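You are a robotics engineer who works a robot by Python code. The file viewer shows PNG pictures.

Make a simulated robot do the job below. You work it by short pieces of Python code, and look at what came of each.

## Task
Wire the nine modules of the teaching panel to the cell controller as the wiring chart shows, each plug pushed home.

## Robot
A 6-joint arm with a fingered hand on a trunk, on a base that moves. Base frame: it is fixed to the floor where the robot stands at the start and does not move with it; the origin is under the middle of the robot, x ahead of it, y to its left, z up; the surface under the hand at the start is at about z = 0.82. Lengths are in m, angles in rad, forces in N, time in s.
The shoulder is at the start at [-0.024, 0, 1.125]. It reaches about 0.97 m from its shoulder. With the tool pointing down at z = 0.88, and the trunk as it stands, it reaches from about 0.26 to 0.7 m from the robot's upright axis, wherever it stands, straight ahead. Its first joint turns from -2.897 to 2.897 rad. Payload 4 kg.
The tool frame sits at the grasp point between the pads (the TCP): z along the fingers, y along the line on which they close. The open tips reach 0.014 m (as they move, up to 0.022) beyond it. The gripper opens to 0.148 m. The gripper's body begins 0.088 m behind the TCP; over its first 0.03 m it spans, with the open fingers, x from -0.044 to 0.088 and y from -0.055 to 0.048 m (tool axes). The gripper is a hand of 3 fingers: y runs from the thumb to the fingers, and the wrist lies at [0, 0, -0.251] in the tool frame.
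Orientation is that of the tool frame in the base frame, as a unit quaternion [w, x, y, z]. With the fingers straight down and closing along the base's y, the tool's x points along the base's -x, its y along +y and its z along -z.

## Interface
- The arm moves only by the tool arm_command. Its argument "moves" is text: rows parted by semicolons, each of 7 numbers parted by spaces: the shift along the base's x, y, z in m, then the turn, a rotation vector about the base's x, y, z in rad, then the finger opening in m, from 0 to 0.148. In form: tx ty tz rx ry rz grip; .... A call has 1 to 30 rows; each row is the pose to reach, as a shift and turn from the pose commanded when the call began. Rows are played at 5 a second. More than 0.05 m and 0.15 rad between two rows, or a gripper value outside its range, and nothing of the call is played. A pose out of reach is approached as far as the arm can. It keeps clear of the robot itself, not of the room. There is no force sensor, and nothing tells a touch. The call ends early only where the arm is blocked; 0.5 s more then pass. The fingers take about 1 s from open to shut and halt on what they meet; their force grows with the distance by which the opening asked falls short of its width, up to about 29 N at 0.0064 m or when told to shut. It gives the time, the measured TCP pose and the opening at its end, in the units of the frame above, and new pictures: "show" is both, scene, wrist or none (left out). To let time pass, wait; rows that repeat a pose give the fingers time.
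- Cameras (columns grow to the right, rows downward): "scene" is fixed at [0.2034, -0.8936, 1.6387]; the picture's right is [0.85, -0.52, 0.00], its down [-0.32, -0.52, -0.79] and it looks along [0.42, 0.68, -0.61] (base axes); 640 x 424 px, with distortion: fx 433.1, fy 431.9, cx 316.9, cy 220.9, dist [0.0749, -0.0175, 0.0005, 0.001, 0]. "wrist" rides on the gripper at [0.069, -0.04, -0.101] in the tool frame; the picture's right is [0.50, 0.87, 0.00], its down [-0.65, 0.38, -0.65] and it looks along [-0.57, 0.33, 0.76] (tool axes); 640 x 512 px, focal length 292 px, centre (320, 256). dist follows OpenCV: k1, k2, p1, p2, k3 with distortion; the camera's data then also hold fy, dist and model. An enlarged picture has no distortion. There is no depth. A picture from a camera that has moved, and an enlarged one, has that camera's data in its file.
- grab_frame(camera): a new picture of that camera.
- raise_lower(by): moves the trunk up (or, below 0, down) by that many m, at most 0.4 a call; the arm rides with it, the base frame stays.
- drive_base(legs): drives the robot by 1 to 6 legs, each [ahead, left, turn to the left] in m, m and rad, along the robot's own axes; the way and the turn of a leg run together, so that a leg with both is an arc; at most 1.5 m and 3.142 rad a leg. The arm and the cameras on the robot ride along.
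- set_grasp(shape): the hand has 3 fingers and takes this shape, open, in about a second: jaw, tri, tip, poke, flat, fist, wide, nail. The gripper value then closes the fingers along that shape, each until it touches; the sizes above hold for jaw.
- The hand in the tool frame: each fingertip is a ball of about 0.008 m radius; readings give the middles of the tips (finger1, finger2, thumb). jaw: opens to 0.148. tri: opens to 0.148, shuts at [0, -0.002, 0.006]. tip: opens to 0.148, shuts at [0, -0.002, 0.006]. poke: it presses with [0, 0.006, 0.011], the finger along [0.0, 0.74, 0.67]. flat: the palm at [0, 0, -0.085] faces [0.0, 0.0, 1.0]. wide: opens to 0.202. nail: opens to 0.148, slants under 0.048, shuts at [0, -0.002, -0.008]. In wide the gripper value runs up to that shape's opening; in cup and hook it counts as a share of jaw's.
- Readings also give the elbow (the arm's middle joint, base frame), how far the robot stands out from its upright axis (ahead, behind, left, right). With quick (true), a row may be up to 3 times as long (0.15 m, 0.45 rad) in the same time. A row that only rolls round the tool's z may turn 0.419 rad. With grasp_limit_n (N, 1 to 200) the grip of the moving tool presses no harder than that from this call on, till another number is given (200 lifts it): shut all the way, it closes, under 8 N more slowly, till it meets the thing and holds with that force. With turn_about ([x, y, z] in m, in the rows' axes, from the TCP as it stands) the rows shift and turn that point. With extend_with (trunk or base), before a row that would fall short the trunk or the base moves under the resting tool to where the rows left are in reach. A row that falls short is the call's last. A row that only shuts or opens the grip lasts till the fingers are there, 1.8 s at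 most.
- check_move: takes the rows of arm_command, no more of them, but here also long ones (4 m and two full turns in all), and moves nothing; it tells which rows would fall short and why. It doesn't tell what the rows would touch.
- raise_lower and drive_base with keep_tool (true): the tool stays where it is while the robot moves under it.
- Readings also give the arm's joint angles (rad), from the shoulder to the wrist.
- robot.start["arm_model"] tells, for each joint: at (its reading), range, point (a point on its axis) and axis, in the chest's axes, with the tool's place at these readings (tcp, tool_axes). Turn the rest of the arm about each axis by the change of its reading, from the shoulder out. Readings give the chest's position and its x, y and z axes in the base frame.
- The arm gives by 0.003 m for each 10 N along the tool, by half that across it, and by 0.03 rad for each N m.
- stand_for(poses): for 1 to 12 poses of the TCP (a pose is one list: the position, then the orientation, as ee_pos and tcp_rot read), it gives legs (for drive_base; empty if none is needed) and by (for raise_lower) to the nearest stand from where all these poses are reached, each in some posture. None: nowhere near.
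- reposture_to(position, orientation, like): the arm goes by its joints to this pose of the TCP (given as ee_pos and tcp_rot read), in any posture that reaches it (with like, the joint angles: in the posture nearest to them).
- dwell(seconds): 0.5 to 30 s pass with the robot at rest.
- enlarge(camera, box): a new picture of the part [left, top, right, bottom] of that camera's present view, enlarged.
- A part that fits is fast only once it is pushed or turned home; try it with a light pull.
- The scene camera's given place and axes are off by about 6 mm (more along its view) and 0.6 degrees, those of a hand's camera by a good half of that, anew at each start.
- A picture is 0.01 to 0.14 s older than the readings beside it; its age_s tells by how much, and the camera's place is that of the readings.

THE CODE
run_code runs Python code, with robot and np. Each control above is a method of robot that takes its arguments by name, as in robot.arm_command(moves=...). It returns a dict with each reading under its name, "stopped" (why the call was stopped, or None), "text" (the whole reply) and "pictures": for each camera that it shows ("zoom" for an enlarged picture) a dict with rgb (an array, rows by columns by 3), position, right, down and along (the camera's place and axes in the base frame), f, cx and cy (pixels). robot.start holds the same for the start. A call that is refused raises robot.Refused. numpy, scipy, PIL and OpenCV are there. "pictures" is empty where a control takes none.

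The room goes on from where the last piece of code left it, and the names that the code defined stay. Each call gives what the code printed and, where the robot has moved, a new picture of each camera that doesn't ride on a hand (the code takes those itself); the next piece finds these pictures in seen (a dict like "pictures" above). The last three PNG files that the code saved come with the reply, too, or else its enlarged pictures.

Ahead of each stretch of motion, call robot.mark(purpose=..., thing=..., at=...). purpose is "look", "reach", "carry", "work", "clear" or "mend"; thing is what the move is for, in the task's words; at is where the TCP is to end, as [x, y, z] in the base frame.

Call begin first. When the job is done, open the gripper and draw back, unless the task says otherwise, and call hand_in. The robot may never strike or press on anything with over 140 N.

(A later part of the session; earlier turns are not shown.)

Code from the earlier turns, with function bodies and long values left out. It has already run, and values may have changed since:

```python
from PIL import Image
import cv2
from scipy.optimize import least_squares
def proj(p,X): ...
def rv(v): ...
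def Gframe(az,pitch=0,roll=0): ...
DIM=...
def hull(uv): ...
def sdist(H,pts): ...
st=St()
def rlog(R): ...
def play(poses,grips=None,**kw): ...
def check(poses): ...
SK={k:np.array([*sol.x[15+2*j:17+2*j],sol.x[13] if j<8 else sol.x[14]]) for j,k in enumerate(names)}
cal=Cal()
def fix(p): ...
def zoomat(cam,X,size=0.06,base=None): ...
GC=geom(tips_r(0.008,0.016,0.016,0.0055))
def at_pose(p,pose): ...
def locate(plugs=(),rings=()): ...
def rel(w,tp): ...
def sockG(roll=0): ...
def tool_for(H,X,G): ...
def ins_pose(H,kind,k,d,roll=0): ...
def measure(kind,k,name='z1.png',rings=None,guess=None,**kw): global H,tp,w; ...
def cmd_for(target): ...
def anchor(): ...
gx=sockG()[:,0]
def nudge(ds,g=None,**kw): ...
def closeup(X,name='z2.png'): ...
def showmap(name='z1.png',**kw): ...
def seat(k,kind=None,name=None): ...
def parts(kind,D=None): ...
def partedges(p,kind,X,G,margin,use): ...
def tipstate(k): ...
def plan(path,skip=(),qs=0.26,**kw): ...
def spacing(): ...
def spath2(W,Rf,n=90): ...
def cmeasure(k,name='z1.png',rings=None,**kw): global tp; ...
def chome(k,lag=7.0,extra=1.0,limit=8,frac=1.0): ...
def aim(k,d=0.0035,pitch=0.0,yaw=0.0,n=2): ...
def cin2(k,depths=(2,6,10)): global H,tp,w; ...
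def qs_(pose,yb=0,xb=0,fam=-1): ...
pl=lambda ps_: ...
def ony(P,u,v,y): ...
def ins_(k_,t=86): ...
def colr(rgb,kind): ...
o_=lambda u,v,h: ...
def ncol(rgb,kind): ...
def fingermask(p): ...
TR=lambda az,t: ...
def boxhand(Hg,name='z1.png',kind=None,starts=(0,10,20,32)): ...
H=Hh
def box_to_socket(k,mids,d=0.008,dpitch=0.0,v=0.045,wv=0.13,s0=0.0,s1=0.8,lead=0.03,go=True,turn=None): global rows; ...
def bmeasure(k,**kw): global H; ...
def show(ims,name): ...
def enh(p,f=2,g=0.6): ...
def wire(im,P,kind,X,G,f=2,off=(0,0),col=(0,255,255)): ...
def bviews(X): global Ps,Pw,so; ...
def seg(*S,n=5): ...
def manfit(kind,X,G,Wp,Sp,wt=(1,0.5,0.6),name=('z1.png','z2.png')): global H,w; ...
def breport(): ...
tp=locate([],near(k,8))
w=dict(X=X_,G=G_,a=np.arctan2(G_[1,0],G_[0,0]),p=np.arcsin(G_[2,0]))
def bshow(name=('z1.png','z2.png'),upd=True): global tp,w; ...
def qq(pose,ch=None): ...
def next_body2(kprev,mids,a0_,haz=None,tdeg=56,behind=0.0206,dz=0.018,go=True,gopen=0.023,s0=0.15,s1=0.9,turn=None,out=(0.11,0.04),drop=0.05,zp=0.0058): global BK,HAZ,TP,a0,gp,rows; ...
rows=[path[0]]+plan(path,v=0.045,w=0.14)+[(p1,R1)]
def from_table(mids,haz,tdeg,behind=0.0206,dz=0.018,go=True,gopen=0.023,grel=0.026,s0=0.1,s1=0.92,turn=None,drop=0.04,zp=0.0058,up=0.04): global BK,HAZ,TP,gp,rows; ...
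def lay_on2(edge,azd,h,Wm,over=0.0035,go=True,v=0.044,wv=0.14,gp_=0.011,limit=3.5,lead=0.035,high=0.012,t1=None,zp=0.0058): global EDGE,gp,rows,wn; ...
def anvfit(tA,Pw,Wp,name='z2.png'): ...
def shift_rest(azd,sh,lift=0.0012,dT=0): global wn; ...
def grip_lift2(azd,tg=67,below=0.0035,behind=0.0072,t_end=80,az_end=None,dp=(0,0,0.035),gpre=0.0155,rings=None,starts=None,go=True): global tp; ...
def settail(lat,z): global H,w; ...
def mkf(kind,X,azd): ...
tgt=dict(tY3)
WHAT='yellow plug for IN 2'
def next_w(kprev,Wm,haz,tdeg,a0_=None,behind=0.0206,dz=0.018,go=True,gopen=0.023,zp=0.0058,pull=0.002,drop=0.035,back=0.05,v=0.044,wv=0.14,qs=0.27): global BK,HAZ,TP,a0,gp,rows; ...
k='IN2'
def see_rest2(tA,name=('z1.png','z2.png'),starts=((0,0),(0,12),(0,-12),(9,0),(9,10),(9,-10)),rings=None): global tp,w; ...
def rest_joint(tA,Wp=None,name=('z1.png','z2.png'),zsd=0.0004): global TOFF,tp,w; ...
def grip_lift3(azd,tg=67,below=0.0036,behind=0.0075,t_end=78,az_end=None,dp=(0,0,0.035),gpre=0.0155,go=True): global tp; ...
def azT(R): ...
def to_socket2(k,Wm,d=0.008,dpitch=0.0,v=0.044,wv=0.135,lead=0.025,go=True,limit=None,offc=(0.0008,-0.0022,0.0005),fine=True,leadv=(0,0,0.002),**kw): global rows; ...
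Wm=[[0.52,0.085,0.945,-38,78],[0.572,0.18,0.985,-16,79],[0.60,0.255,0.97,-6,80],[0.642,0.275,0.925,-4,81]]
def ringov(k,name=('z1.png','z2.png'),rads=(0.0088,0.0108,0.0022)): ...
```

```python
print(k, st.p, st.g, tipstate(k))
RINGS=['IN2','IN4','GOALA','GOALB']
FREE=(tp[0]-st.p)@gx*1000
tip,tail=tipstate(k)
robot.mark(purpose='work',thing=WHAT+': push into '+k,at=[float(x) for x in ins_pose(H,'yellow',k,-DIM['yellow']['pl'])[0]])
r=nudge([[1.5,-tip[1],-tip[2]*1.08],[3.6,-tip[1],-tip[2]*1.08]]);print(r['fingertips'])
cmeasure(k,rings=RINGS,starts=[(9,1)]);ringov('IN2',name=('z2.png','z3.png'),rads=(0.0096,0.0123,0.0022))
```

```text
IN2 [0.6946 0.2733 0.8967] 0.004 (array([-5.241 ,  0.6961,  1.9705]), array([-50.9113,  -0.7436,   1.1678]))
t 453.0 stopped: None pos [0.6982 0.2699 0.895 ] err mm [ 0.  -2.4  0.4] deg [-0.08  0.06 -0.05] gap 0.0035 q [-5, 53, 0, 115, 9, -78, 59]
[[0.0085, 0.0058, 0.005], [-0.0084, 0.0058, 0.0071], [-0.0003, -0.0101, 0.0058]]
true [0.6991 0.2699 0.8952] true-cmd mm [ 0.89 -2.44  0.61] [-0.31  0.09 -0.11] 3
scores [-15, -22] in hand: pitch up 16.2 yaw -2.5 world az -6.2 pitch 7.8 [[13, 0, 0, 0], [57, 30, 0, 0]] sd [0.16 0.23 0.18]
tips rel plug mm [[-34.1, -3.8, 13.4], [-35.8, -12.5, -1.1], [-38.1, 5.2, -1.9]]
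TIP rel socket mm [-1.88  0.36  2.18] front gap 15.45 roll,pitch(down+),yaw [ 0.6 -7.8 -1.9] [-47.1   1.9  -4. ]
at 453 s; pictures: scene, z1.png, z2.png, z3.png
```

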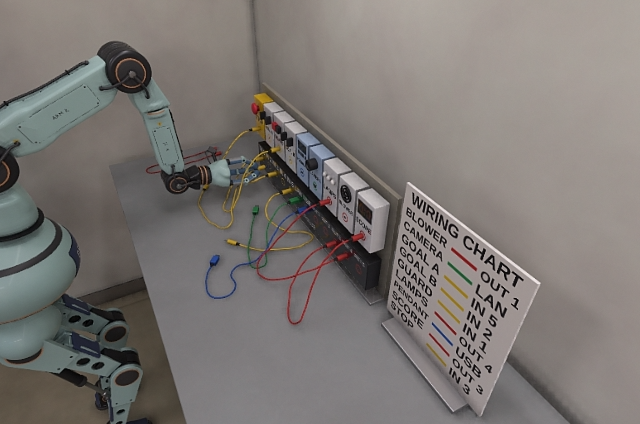

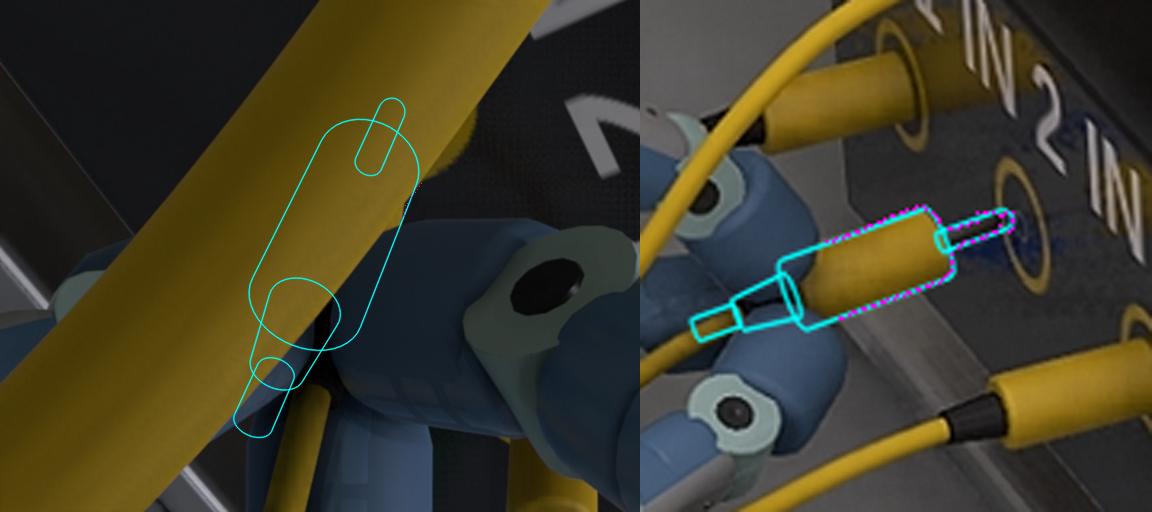

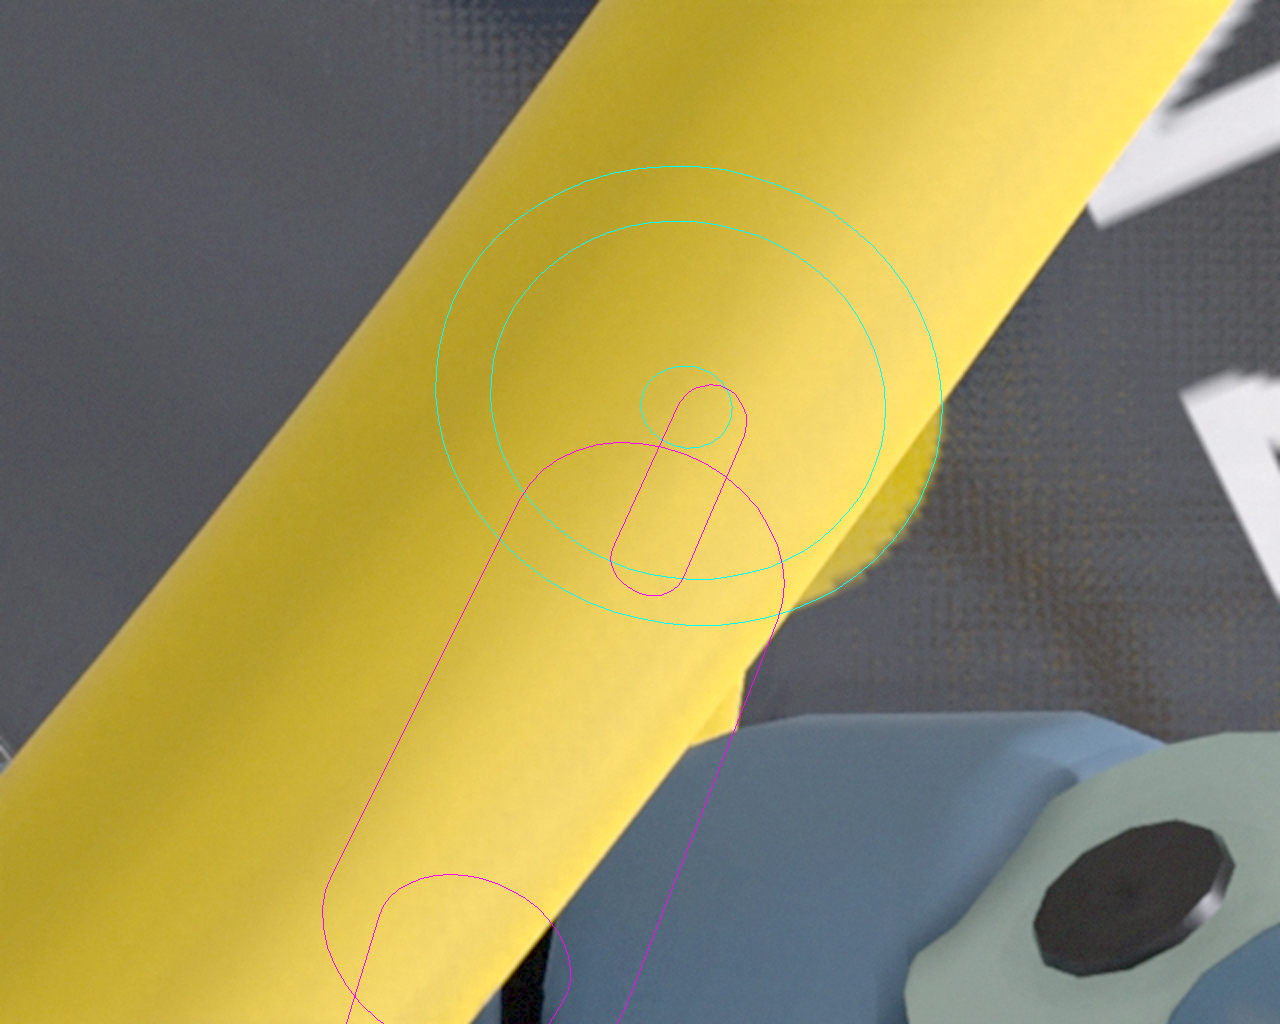

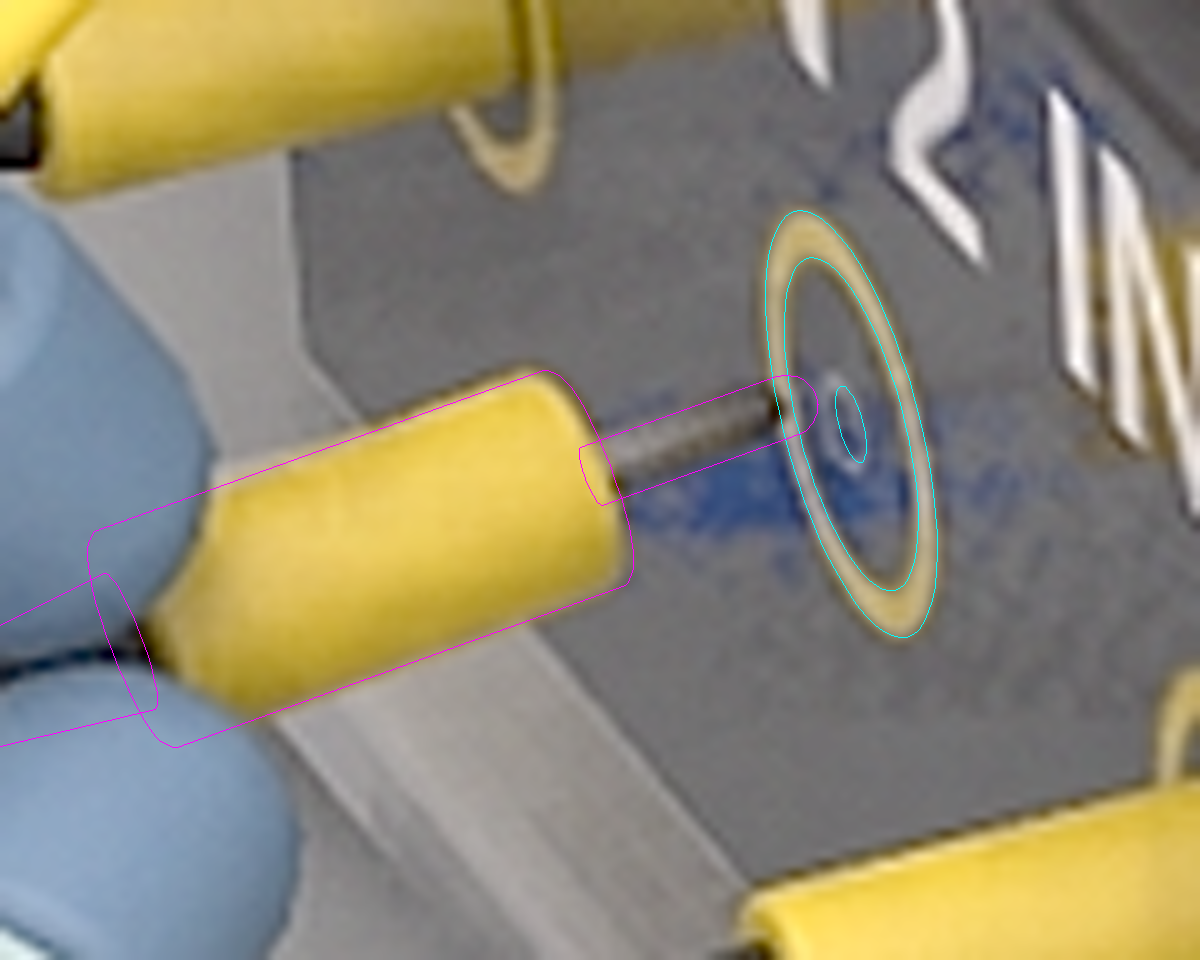

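```python
def gripfit(k,Wp=None,size=0.04,gsd=0.0005,ax=0.0358,axsd=0.0007,goff=(0,0),init=None,use='bp'):
    """plug in the centric grip: scene edges + hand-picked body edge points in the 2x wrist zoom + axis through the grip's centre"""
    global w,H
    kind=tgt['kind'];Pw=at_pose(zoomat('wrist',SK[k]-0.01*gx,size),tp);Ps=fix(zoomat('scene',SK[k]-0.01*gx));B=parts(kind)
    c=tp[0]+tp[1]@GC;G0=(init or w)['G'];X0=c+ax*G0[:,0];x=np.zeros(5);get=lambda x:(X0+G0@x[:3],G0@rv([0,x[3],x[4]]))
    for mg in(0.004,0.003,0.002,0.001,0.0006):
        X_,G_=get(x);Es=partedges(Ps,kind,X_,G_,mg,use if mg<0.0035 else 'b')
        def f(x):
            X_,G_=get(x);sc=Ps['f']/((X_-Ps['position'])@Ps['along']);r=[sdist(hull(proj(Ps,X_+q_@G_.T)),ee)/sc*1000 for q_,ee in zip(B,Es) if len(ee)]
            if Wp is not None: r.append(1.5*sdist(hull(proj(Pw,X_+B[0]@G_.T)),Wp/2)/(Pw['f']/((X_-Pw['position'])@Pw['along']))*1000)
            l=(c-X_)@G_;return np.concatenate(r+[[(l[0]+ax)/axsd*0.3,(l[1]-goff[0])/gsd*0.3,(l[2]-goff[1])/gsd*0.3]])
        s=least_squares(f,x,loss='soft_l1',f_scale=0.3,x_scale=np.r_[[0.001]*3,0.04,0.04]);x=s.x
    X_,G_=get(x);w=dict(X=X_,G=G_,a=np.arctan2(G_[1,0],G_[0,0]),p=np.arcsin(G_[2,0]));H=rel(w,tp);print('grip centre rel plug',np.round((c-X_)@G_*1000,1),[len(e) for e in Es]);breport()
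GC=np.array([-0.0003,0.0,0.0052])
gripfit(k,seg((746,675),(738,722),n=8),init=dict(G=Gframe(cal.az+0.03,0.06)));ringov('IN2',rads=(0.0096,0.0123,0.0022))
```

```text
grip centre rel plug [-36.8   1.    0.2] [56, 25, 0, 0]
tips rel plug mm [[-35.2, 0.3, 10.6], [-36.7, -8.1, -4.2], [-36.0, 9.7, -4.9]]
TIP [-2.35  4.14 -0.2 ] tail [-47.6  -1.8  -1.5] front gap 15.93 roll,pitch(down+),yaw [-0.1 -1.7  7.5]
at 453 s; pictures: z1.png, z2.png
```

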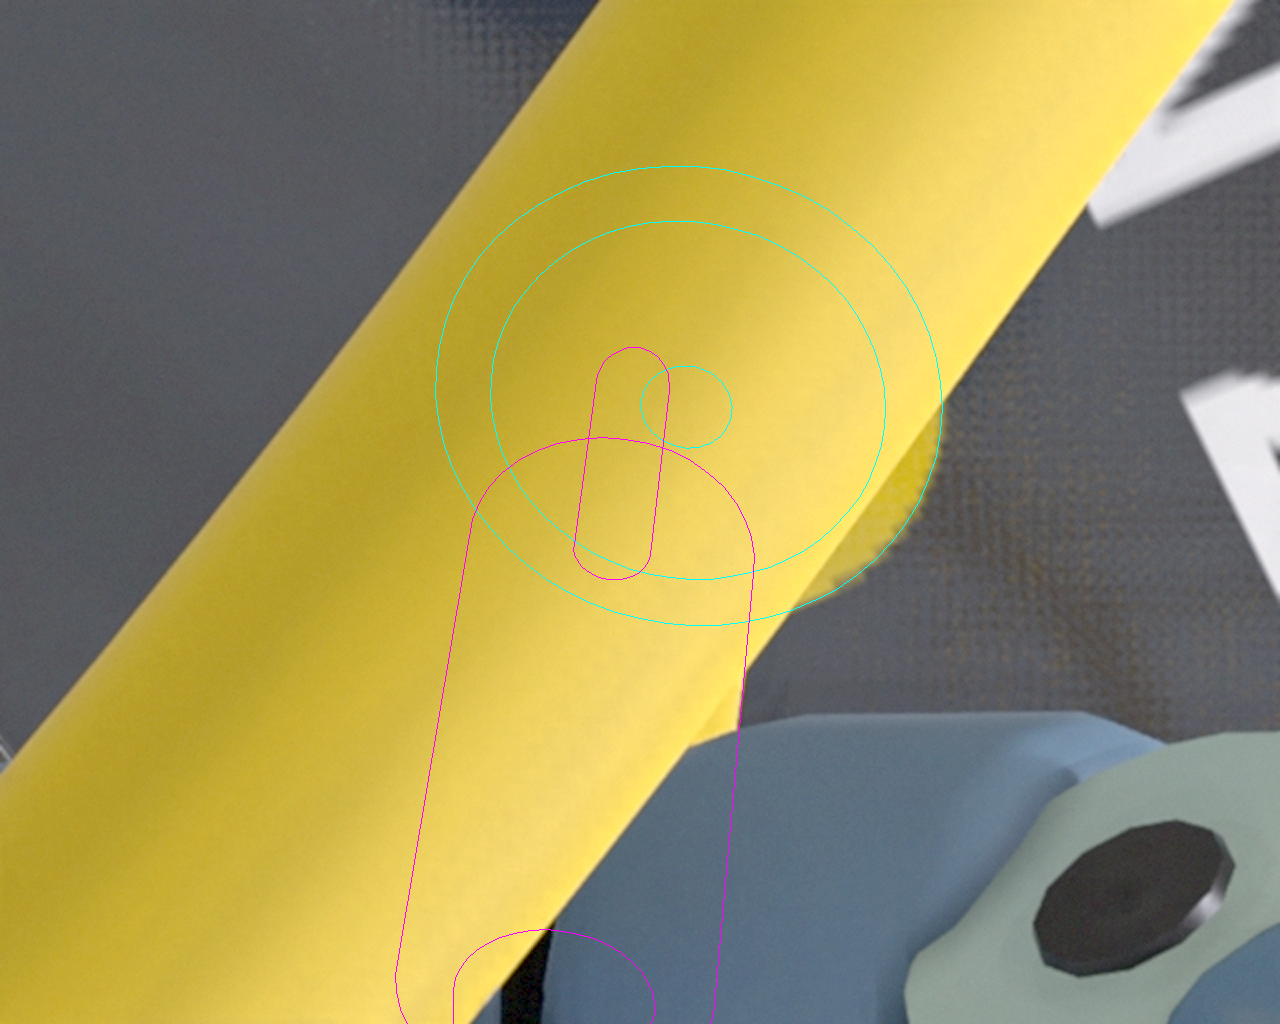

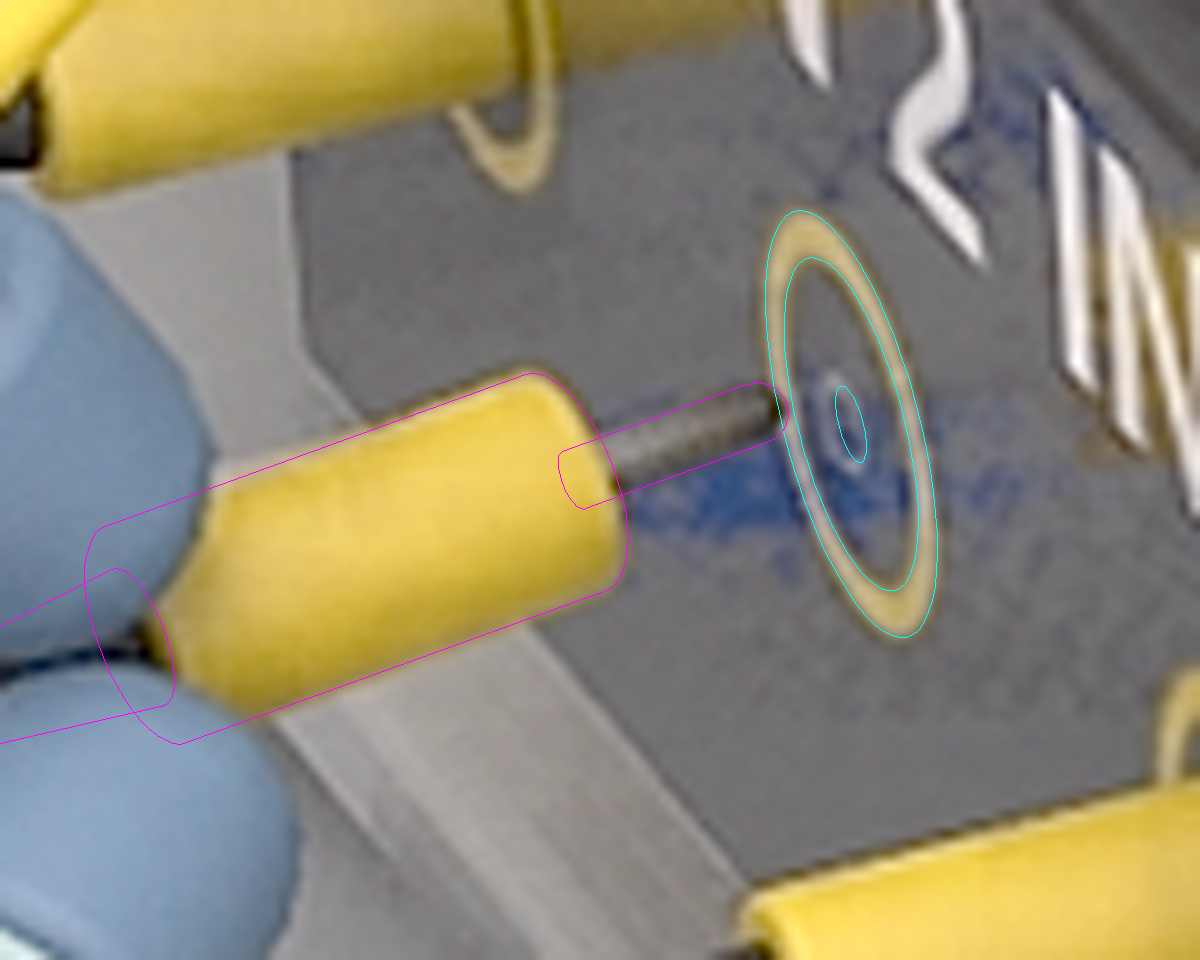

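```python
anchor();c_=tp[0]+tp[1]@GC;out=[]
for s_ in(0.5,1.0):
    Rr=rv(gx*np.radians(14)*s_);out.append(cmd_for((c_+Rr@(tp[0]-c_)+sockG()@np.array([-0.0005,-0.002,0.0])*s_,Rr@tp[1])))
robot.mark(purpose='look',thing=WHAT+': see its pin past the STOP lead',at=[float(x) for x in out[-1][0]])
r=play(out,grasp_limit_n=7);print(r['fingertips'])
cmeasure(k,rings=RINGS,starts=[(9,1),(12,5)]);ringov('IN2',name=('z2.png','z3.png'),rads=(0.0096,0.0123,0.0022))
```

```text
t 453.7 stopped: None pos [0.6978 0.2682 0.8947] err mm [ 0.3 -1.9  0.1] deg [ 0.06 -0.19 -0.05] gap 0.0035 q [-3, 54, 0, 116, 5, -79, 74]
[[0.0085, 0.0058, 0.005], [-0.0084, 0.0058, 0.0071], [-0.0003, -0.0101, 0.0058]]
true [0.6984 0.2669 0.8957] true-cmd mm [ 0.84 -3.27  1.13] [ 0.02 -0.2  -0.07] 2
scores [96, 94, 94] in hand: pitch up 11.4 yaw 5.1 world az 0.3 pitch 4.5 [[69, 21, 0, 0], [59, 26, 0, 0]] sd [0.14 0.08 0.08]
tips rel plug mm [[-35.5, -0.9, 11.5], [-37.1, -9.3, -3.2], [-37.0, 8.6, -3.9]]
TIP rel socket mm [-2.22  0.24  1.93] front gap 15.84 roll,pitch(down+),yaw [14.2 -3.9  5.1] [-47.6  -3.4  -1.7]
at 454 s; pictures: scene, z1.png, z2.png, z3.png
```

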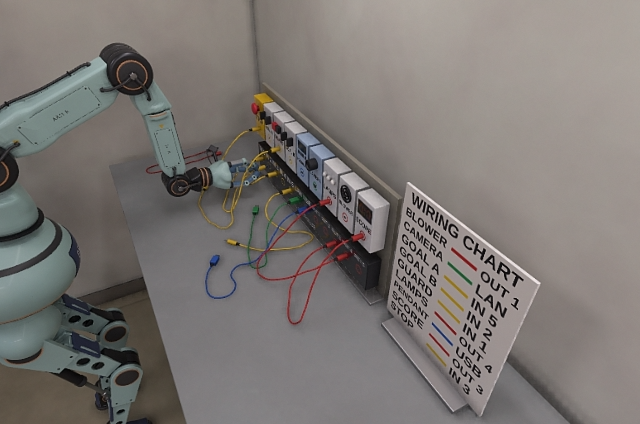

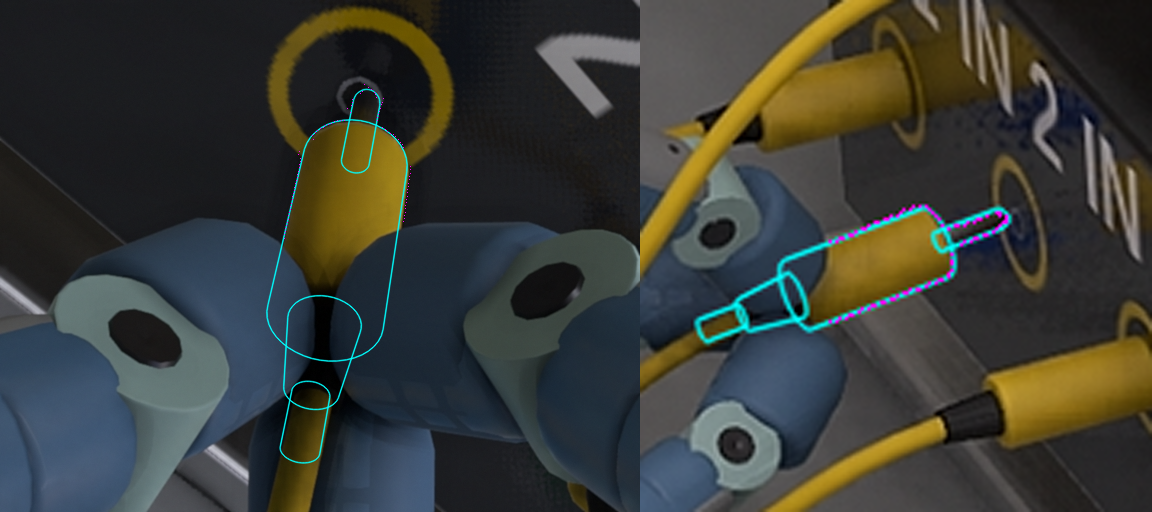

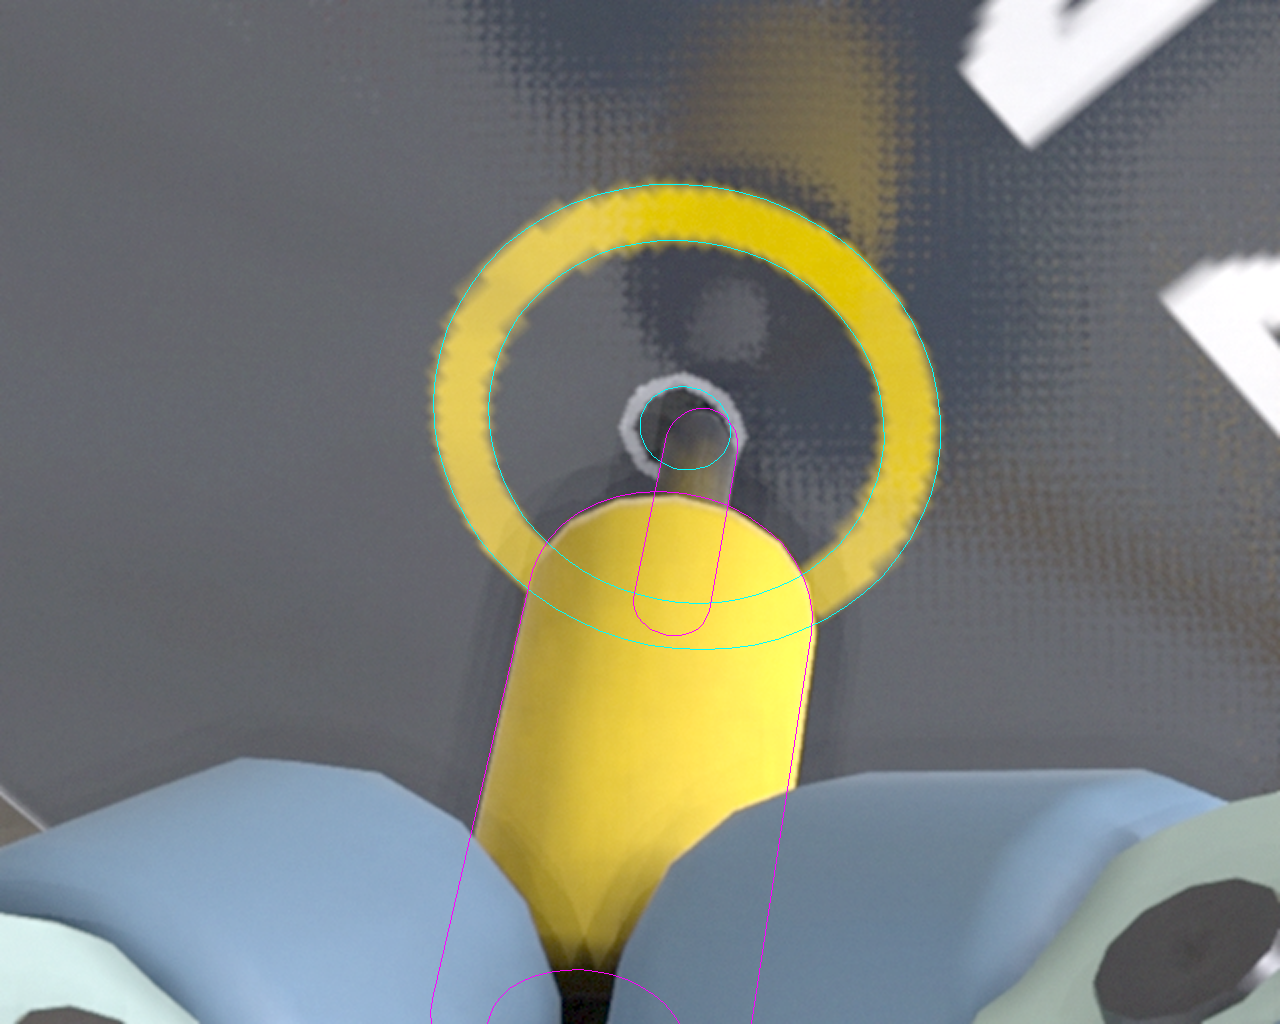

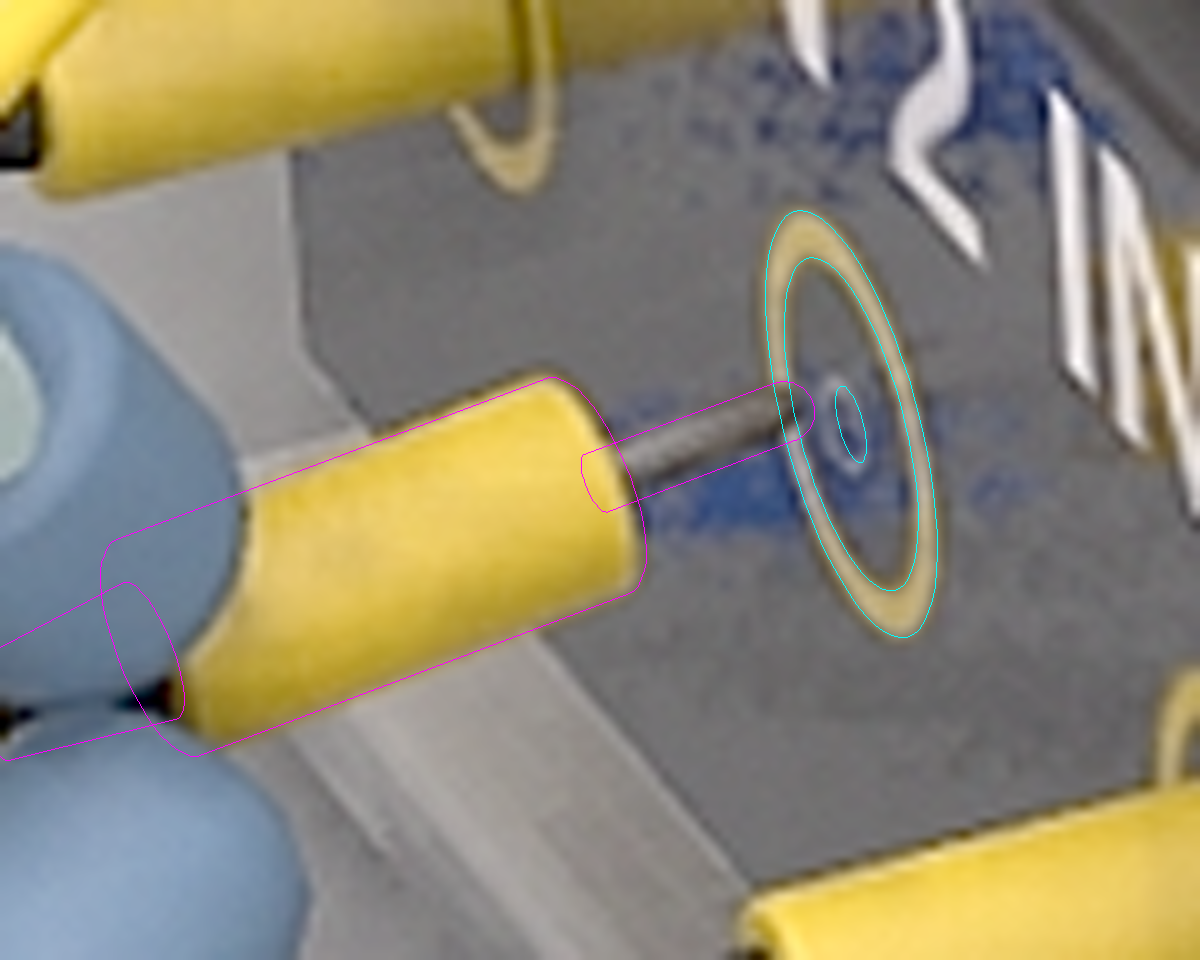

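```python
FREE=(tp[0]-st.p)@gx*1000
robot.mark(purpose='work',thing=WHAT+': push into '+k,at=[float(x) for x in ins_pose(H,'yellow',k,-DIM['yellow']['pl'])[0]])
r=nudge([[0.0,-0.3,-2.0],[1.3,-0.3,-2.0],[4.8,-0.1,-1.8]]);print(r['fingertips'])
cmeasure(k,rings=RINGS,starts=[(9,1),(12,5)]);ringov('IN2',name=('z2.png','z3.png'),rads=(0.0096,0.0123,0.0022));print('lag %.1f'%(FREE-(tp[0]-st.p)@gx*1000))
```

```text
t 454.7 stopped: None pos [0.7012 0.267  0.8926] err mm [-1.1 -2.7 -0.2] deg [-0.04 -0.27 -0.12] gap 0.0035 q [-3, 54, 0, 115, 5, -79, 73]
[[0.0085, 0.0058, 0.005], [-0.0084, 0.0058, 0.0071], [-0.0003, -0.0101, 0.0058]]
true [0.7028 0.2669 0.893 ] true-cmd mm [ 0.53 -2.8   0.22] [-0.1  -0.21 -0.1 ] 2
scores [100, 99, 96] in hand: pitch up 12.3 yaw 5.3 world az 0.2 pitch 5.5 [[68, 23, 0, 0], [59, 28, 0, 0]] sd [0.12 0.07 0.08]
tips rel plug mm [[-35.3, -0.8, 11.7], [-37.1, -9.2, -3.0], [-37.0, 8.7, -3.7]]
TIP rel socket mm [ 2.17  0.45 -0.1 ] front gap 11.43 roll,pitch(down+),yaw [14.1 -4.9  5.1] [-43.2  -3.1  -4.5]
lag 0.3
at 455 s; pictures: scene, z1.png, z2.png, z3.png
```

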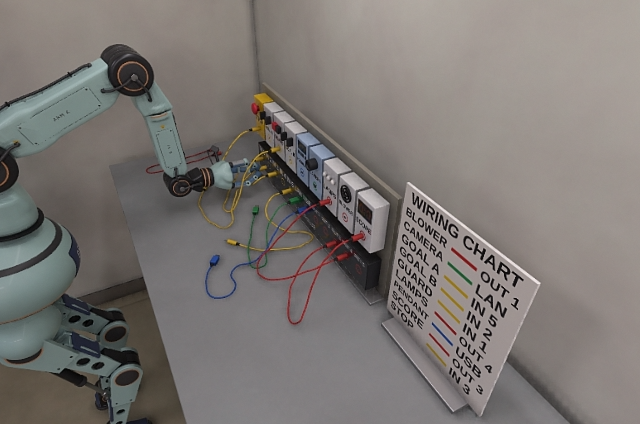

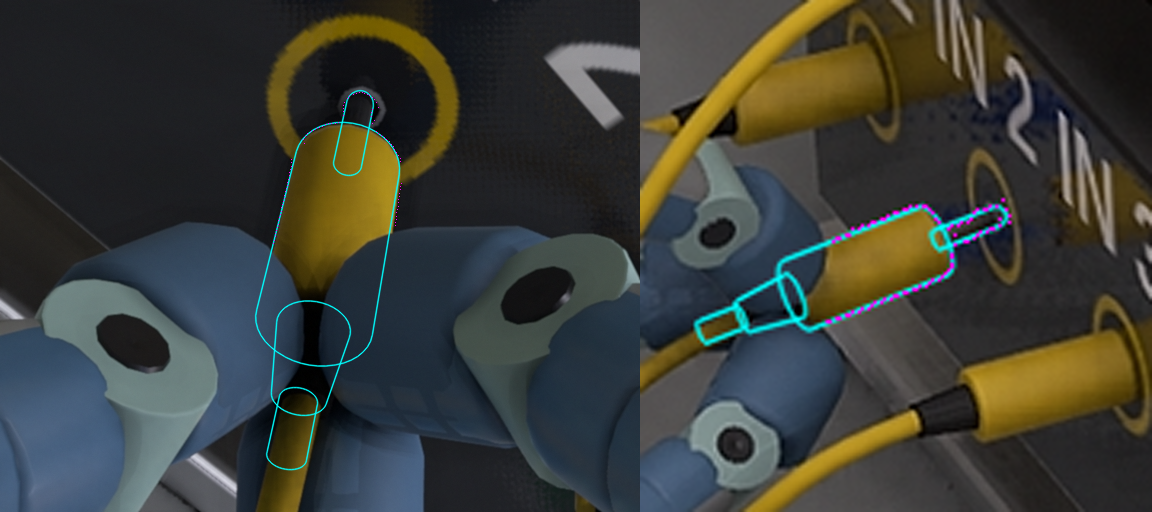

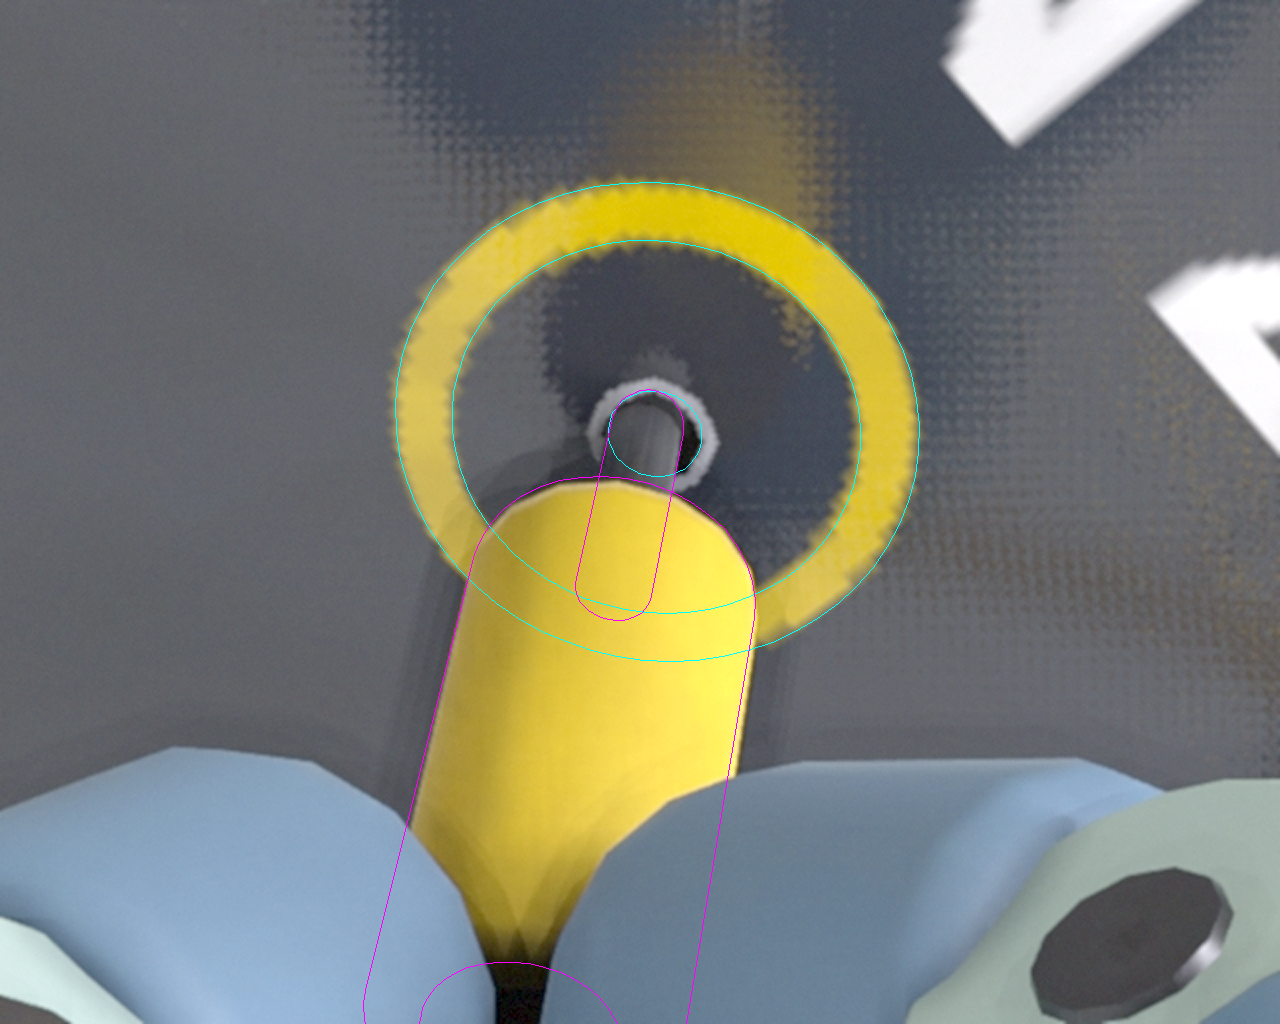

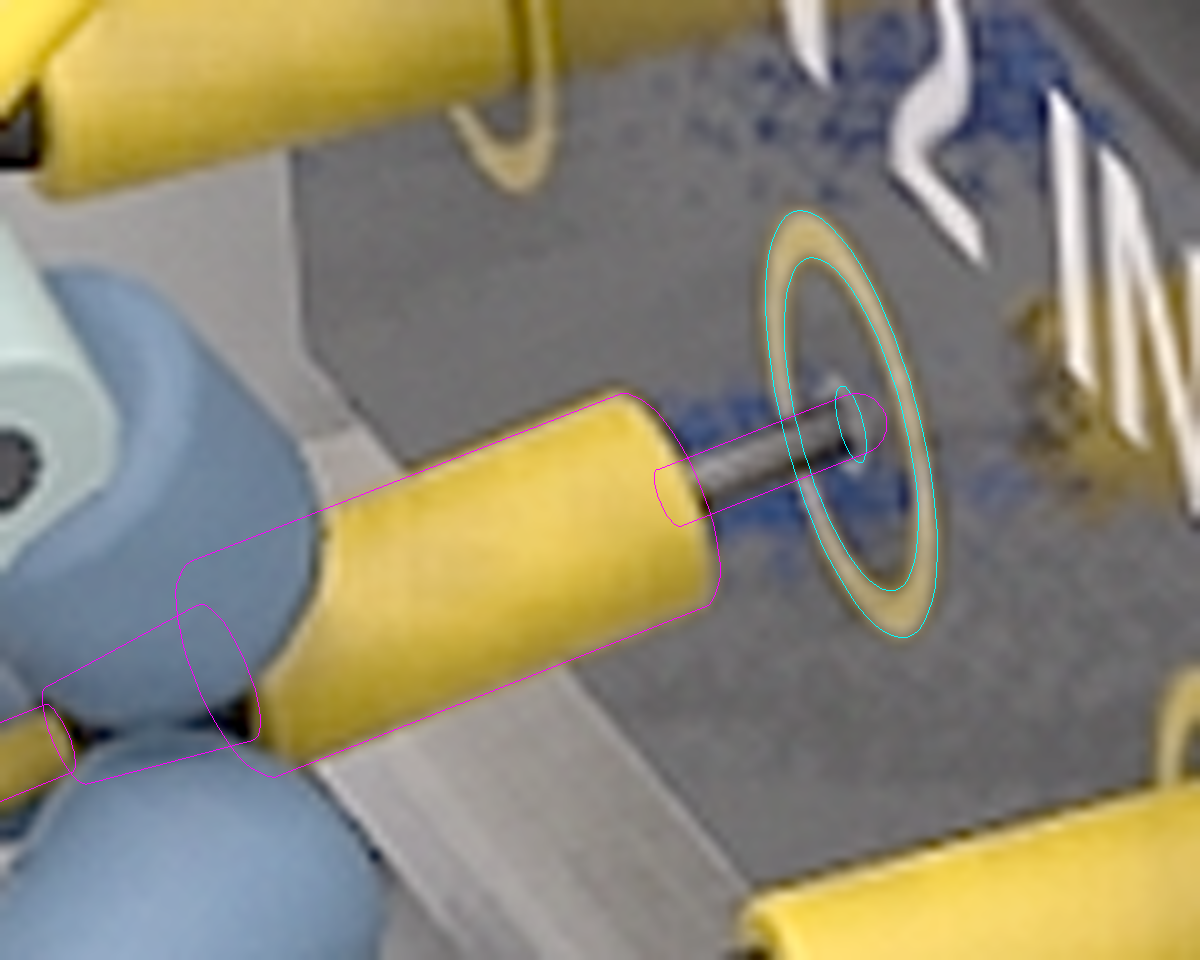

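```python
r=nudge([[1.2,1.4,2.1],[3.0,2.9,4.2],[5.5,3.4,4.9]]);print(r['fingertips'])
tp=locate([],RINGS);gripfit(k,init=dict(G=sockG()),use='b');X1=w['X'].copy()
measure('yellow',k,rings=RINGS,use='b',guess=(SK[k]-0.007*gx,sockG()),margins=(0.004,0.003,0.002,0.001,0.0006));print(tipstate(k))
ringov('IN2',name=('z2.png','z3.png'),rads=(0.0096,0.0123,0.0022));print('lag %.1f'%(FREE-(tp[0]-st.p)@gx*1000),'grip centre',np.round(sockG().T@(tp[0]+tp[1]@GC-SK[k])*1000,1))
```

```text
t 455.9 stopped: None pos [0.7049 0.27   0.8987] err mm [-3.1 -2.7  1. ] deg [-0.04 -0.27 -0.12] gap 0.0038 q [-4, 54, 0, 114, 6, -78, 73]
[[0.0085, 0.0058, 0.005], [-0.0084, 0.0058, 0.0071], [0.0003, -0.0105, 0.006]]
true [0.7072 0.2704 0.899 ] true-cmd mm [-0.78 -2.31  1.31] [-0.09 -0.23 -0.09] 2
grip centre rel plug [-35.    0.2   0.2] [56, 0, 0, 0]
tips rel plug mm [[-33.2, -2.8, 10.1], [-33.0, -7.4, -6.2], [-35.9, 10.4, -2.2]]
TIP [ 4.06 -4.63  2.93] tail [-41.4  -0.5   2.2] front gap 9.58 roll,pitch(down+),yaw [ 0.  -0.9 -5.2]
true [0.7072 0.2704 0.899 ] true-cmd mm [-0.78 -2.31  1.31] [-0.09 -0.23 -0.09] 2
yellow front [0.7479 0.2677 0.8964] az -5.2 pitch -0.5 roll -0.0 res 0.13 [[48, 0, 0, 0], [54, 0, 0, 0]] sd mm [0.17 0.18 0.16] deg [0.  0.9 1.2] {}
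tips rel plug mm [[-34.4, -3.9, 11.3], [-34.1, -8.5, -5.1], [-35.8, 9.5, -1.1]]
TIP rel socket mm [ 5.   -0.1   0.62] front gap 8.70 roll,pitch(down+),yaw [-0.   0.5 -0.9]
(array([ 4.9979, -0.1034,  0.6159]), array([-40.6943,   0.6317,   1.0259]))
lag 1.7 grip centre [-44.4  -0.1   2.3]
at 456 s; pictures: scene, z1.png, z2.png, z3.png
```

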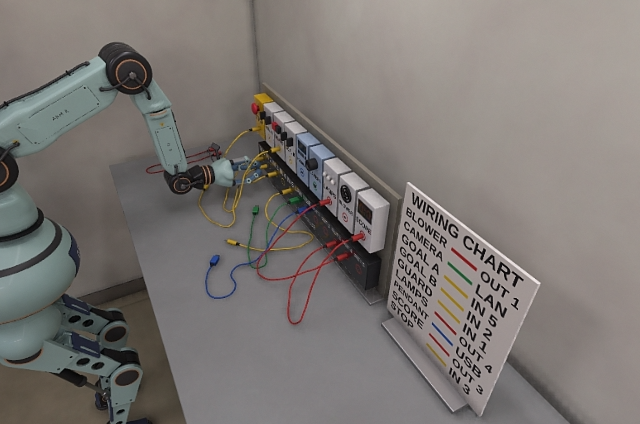

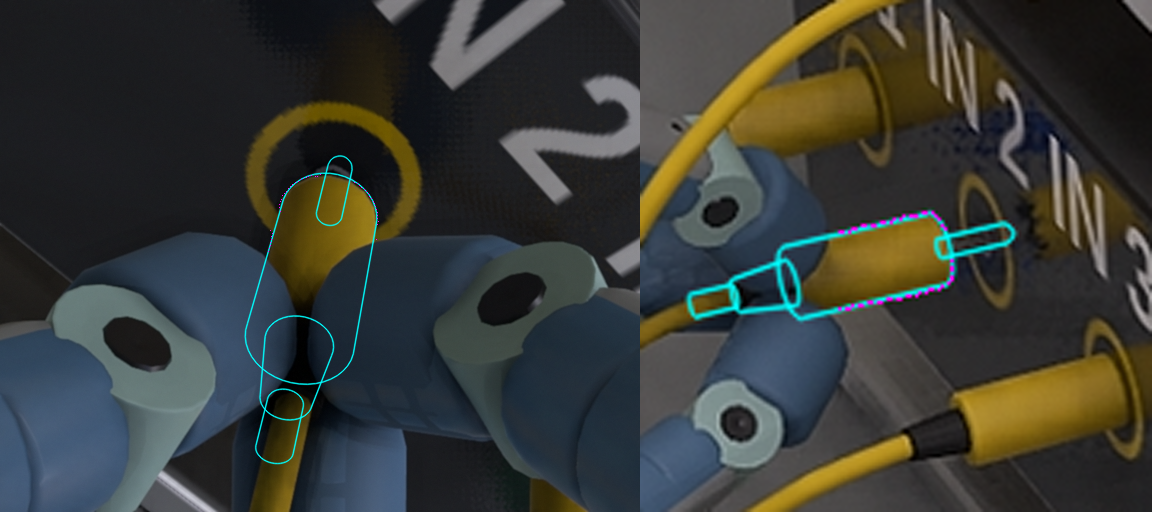

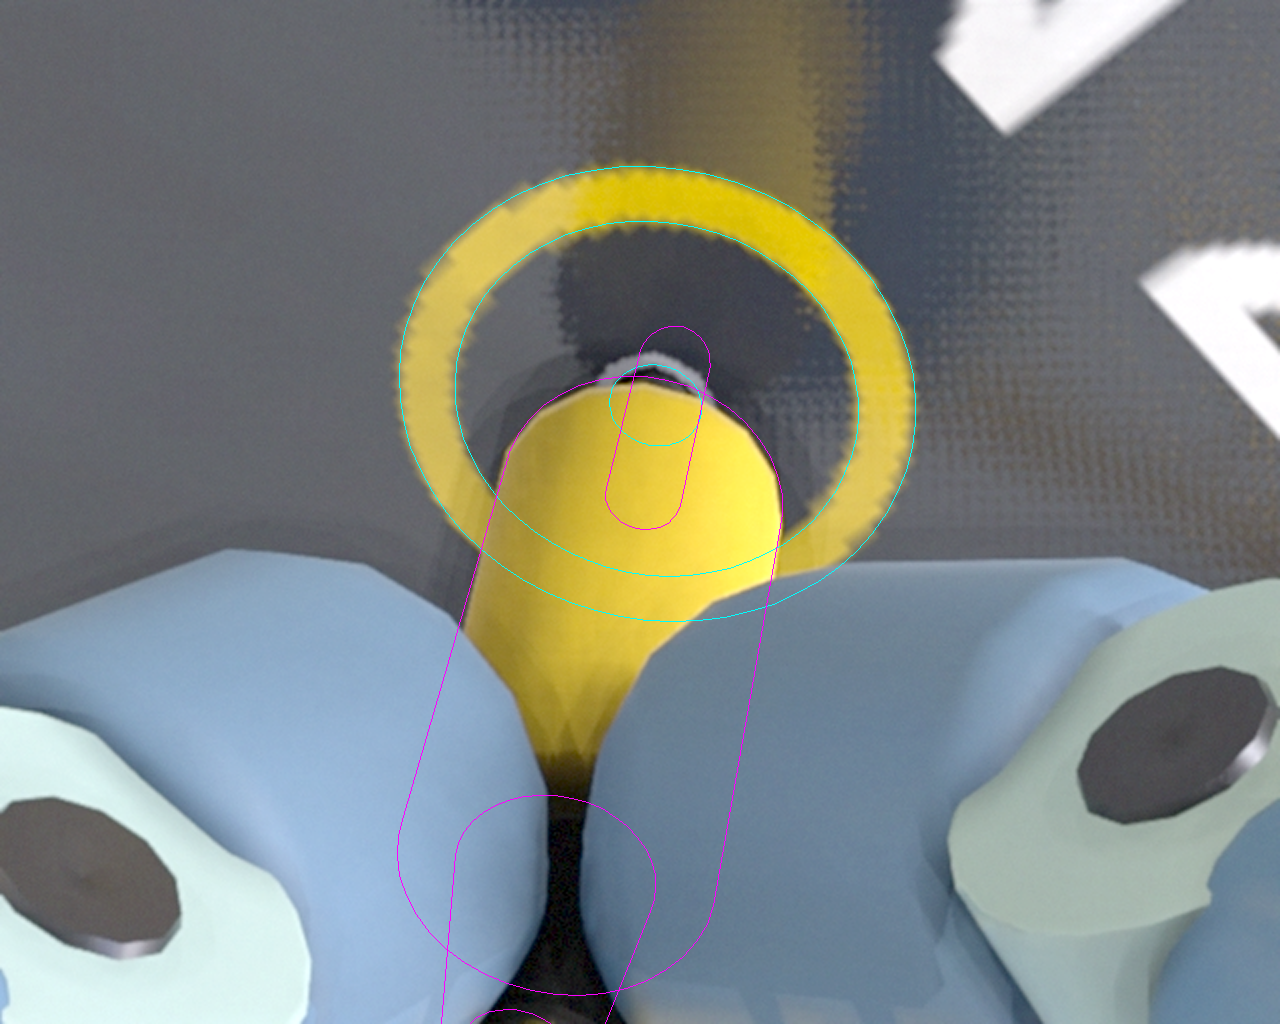

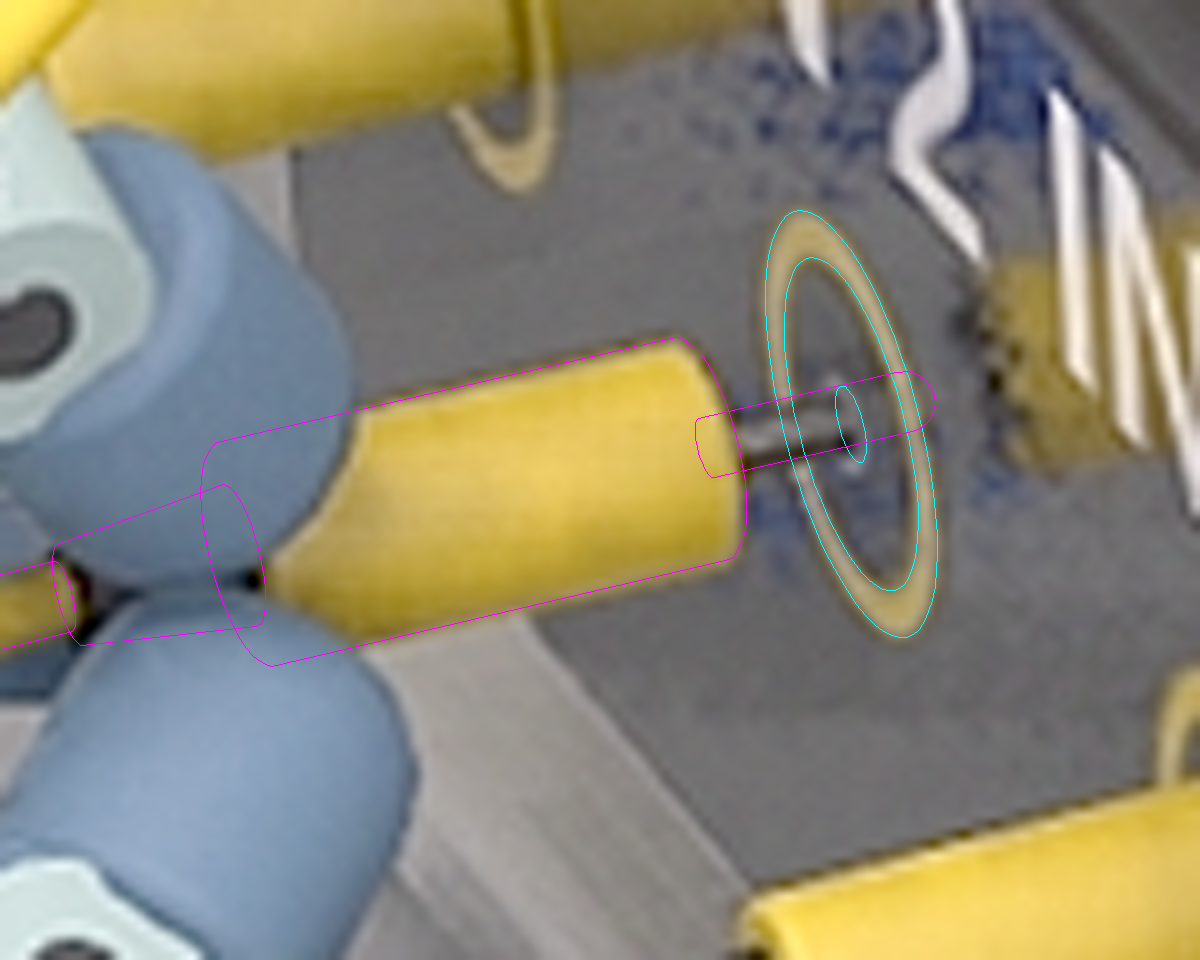

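```python
st.g=0;chome(k);print('grip centre',np.round(sockG().T@(tp[0]+tp[1]@GC-SK[k])*1000,1));seat('IN2','yellow')
ringov('IN2',name=('z1.png','z2.png'),rads=(0.0096,0.0123))
im,g=showmap('z3.png',x0=0.25,x1=0.85,y0=-0.3,y1=0.6,res=0.0008)
```

```text
advance 15.3 tail [-0.6 -1. ] side -0.6
t 456.8 stopped: None pos [0.7163 0.2686 0.8972] err mm [-6.9 -1.7  0.6] deg [-0.11 -0.26 -0.03] gap 0.0041 q [-3, 54, 0, 112, 5, -76, 73]
[[0.0071, 0.0041, 0.0046], [-0.0075, 0.0064, 0.0057], [0.0003, -0.0105, 0.006]]
true [0.7175 0.2687 0.8985] true-cmd mm [-5.74 -1.67  1.83] [-0.21 -0.34 -0.16] 3
true [0.7175 0.2687 0.8985] true-cmd mm [-5.74 -1.67  1.83] [-0.21 -0.34 -0.16] 3
yellow front [0.7568 0.2667 0.8963] az -5.9 pitch 3.1 roll 0.0 res 0.18 [[56, 0, 0, 0], [47, 0, 0, 0]] sd mm [0.26 0.19 0.16] deg [0.  1.3 1.9] {}
tips rel plug mm [[-33.1, -3.6, 11.2], [-34.0, -9.9, -2.2], [-34.5, 8.5, 0.6]]
TIP rel socket mm [13.91 -0.6   1.38] front gap -0.23 roll,pitch(down+),yaw [ 0.  -3.1 -1.6]
lag 6.7 (array([13.9081, -0.5986,  1.3833]), array([-31.7084,   0.6803,  -1.0637]))
grip centre [-34.1  -1.    1.8]
IN2 front gap mm -3.86 [56, 0, 0, 0]
at 457 s; pictures: scene, z1.png, z2.png, z3.png
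```

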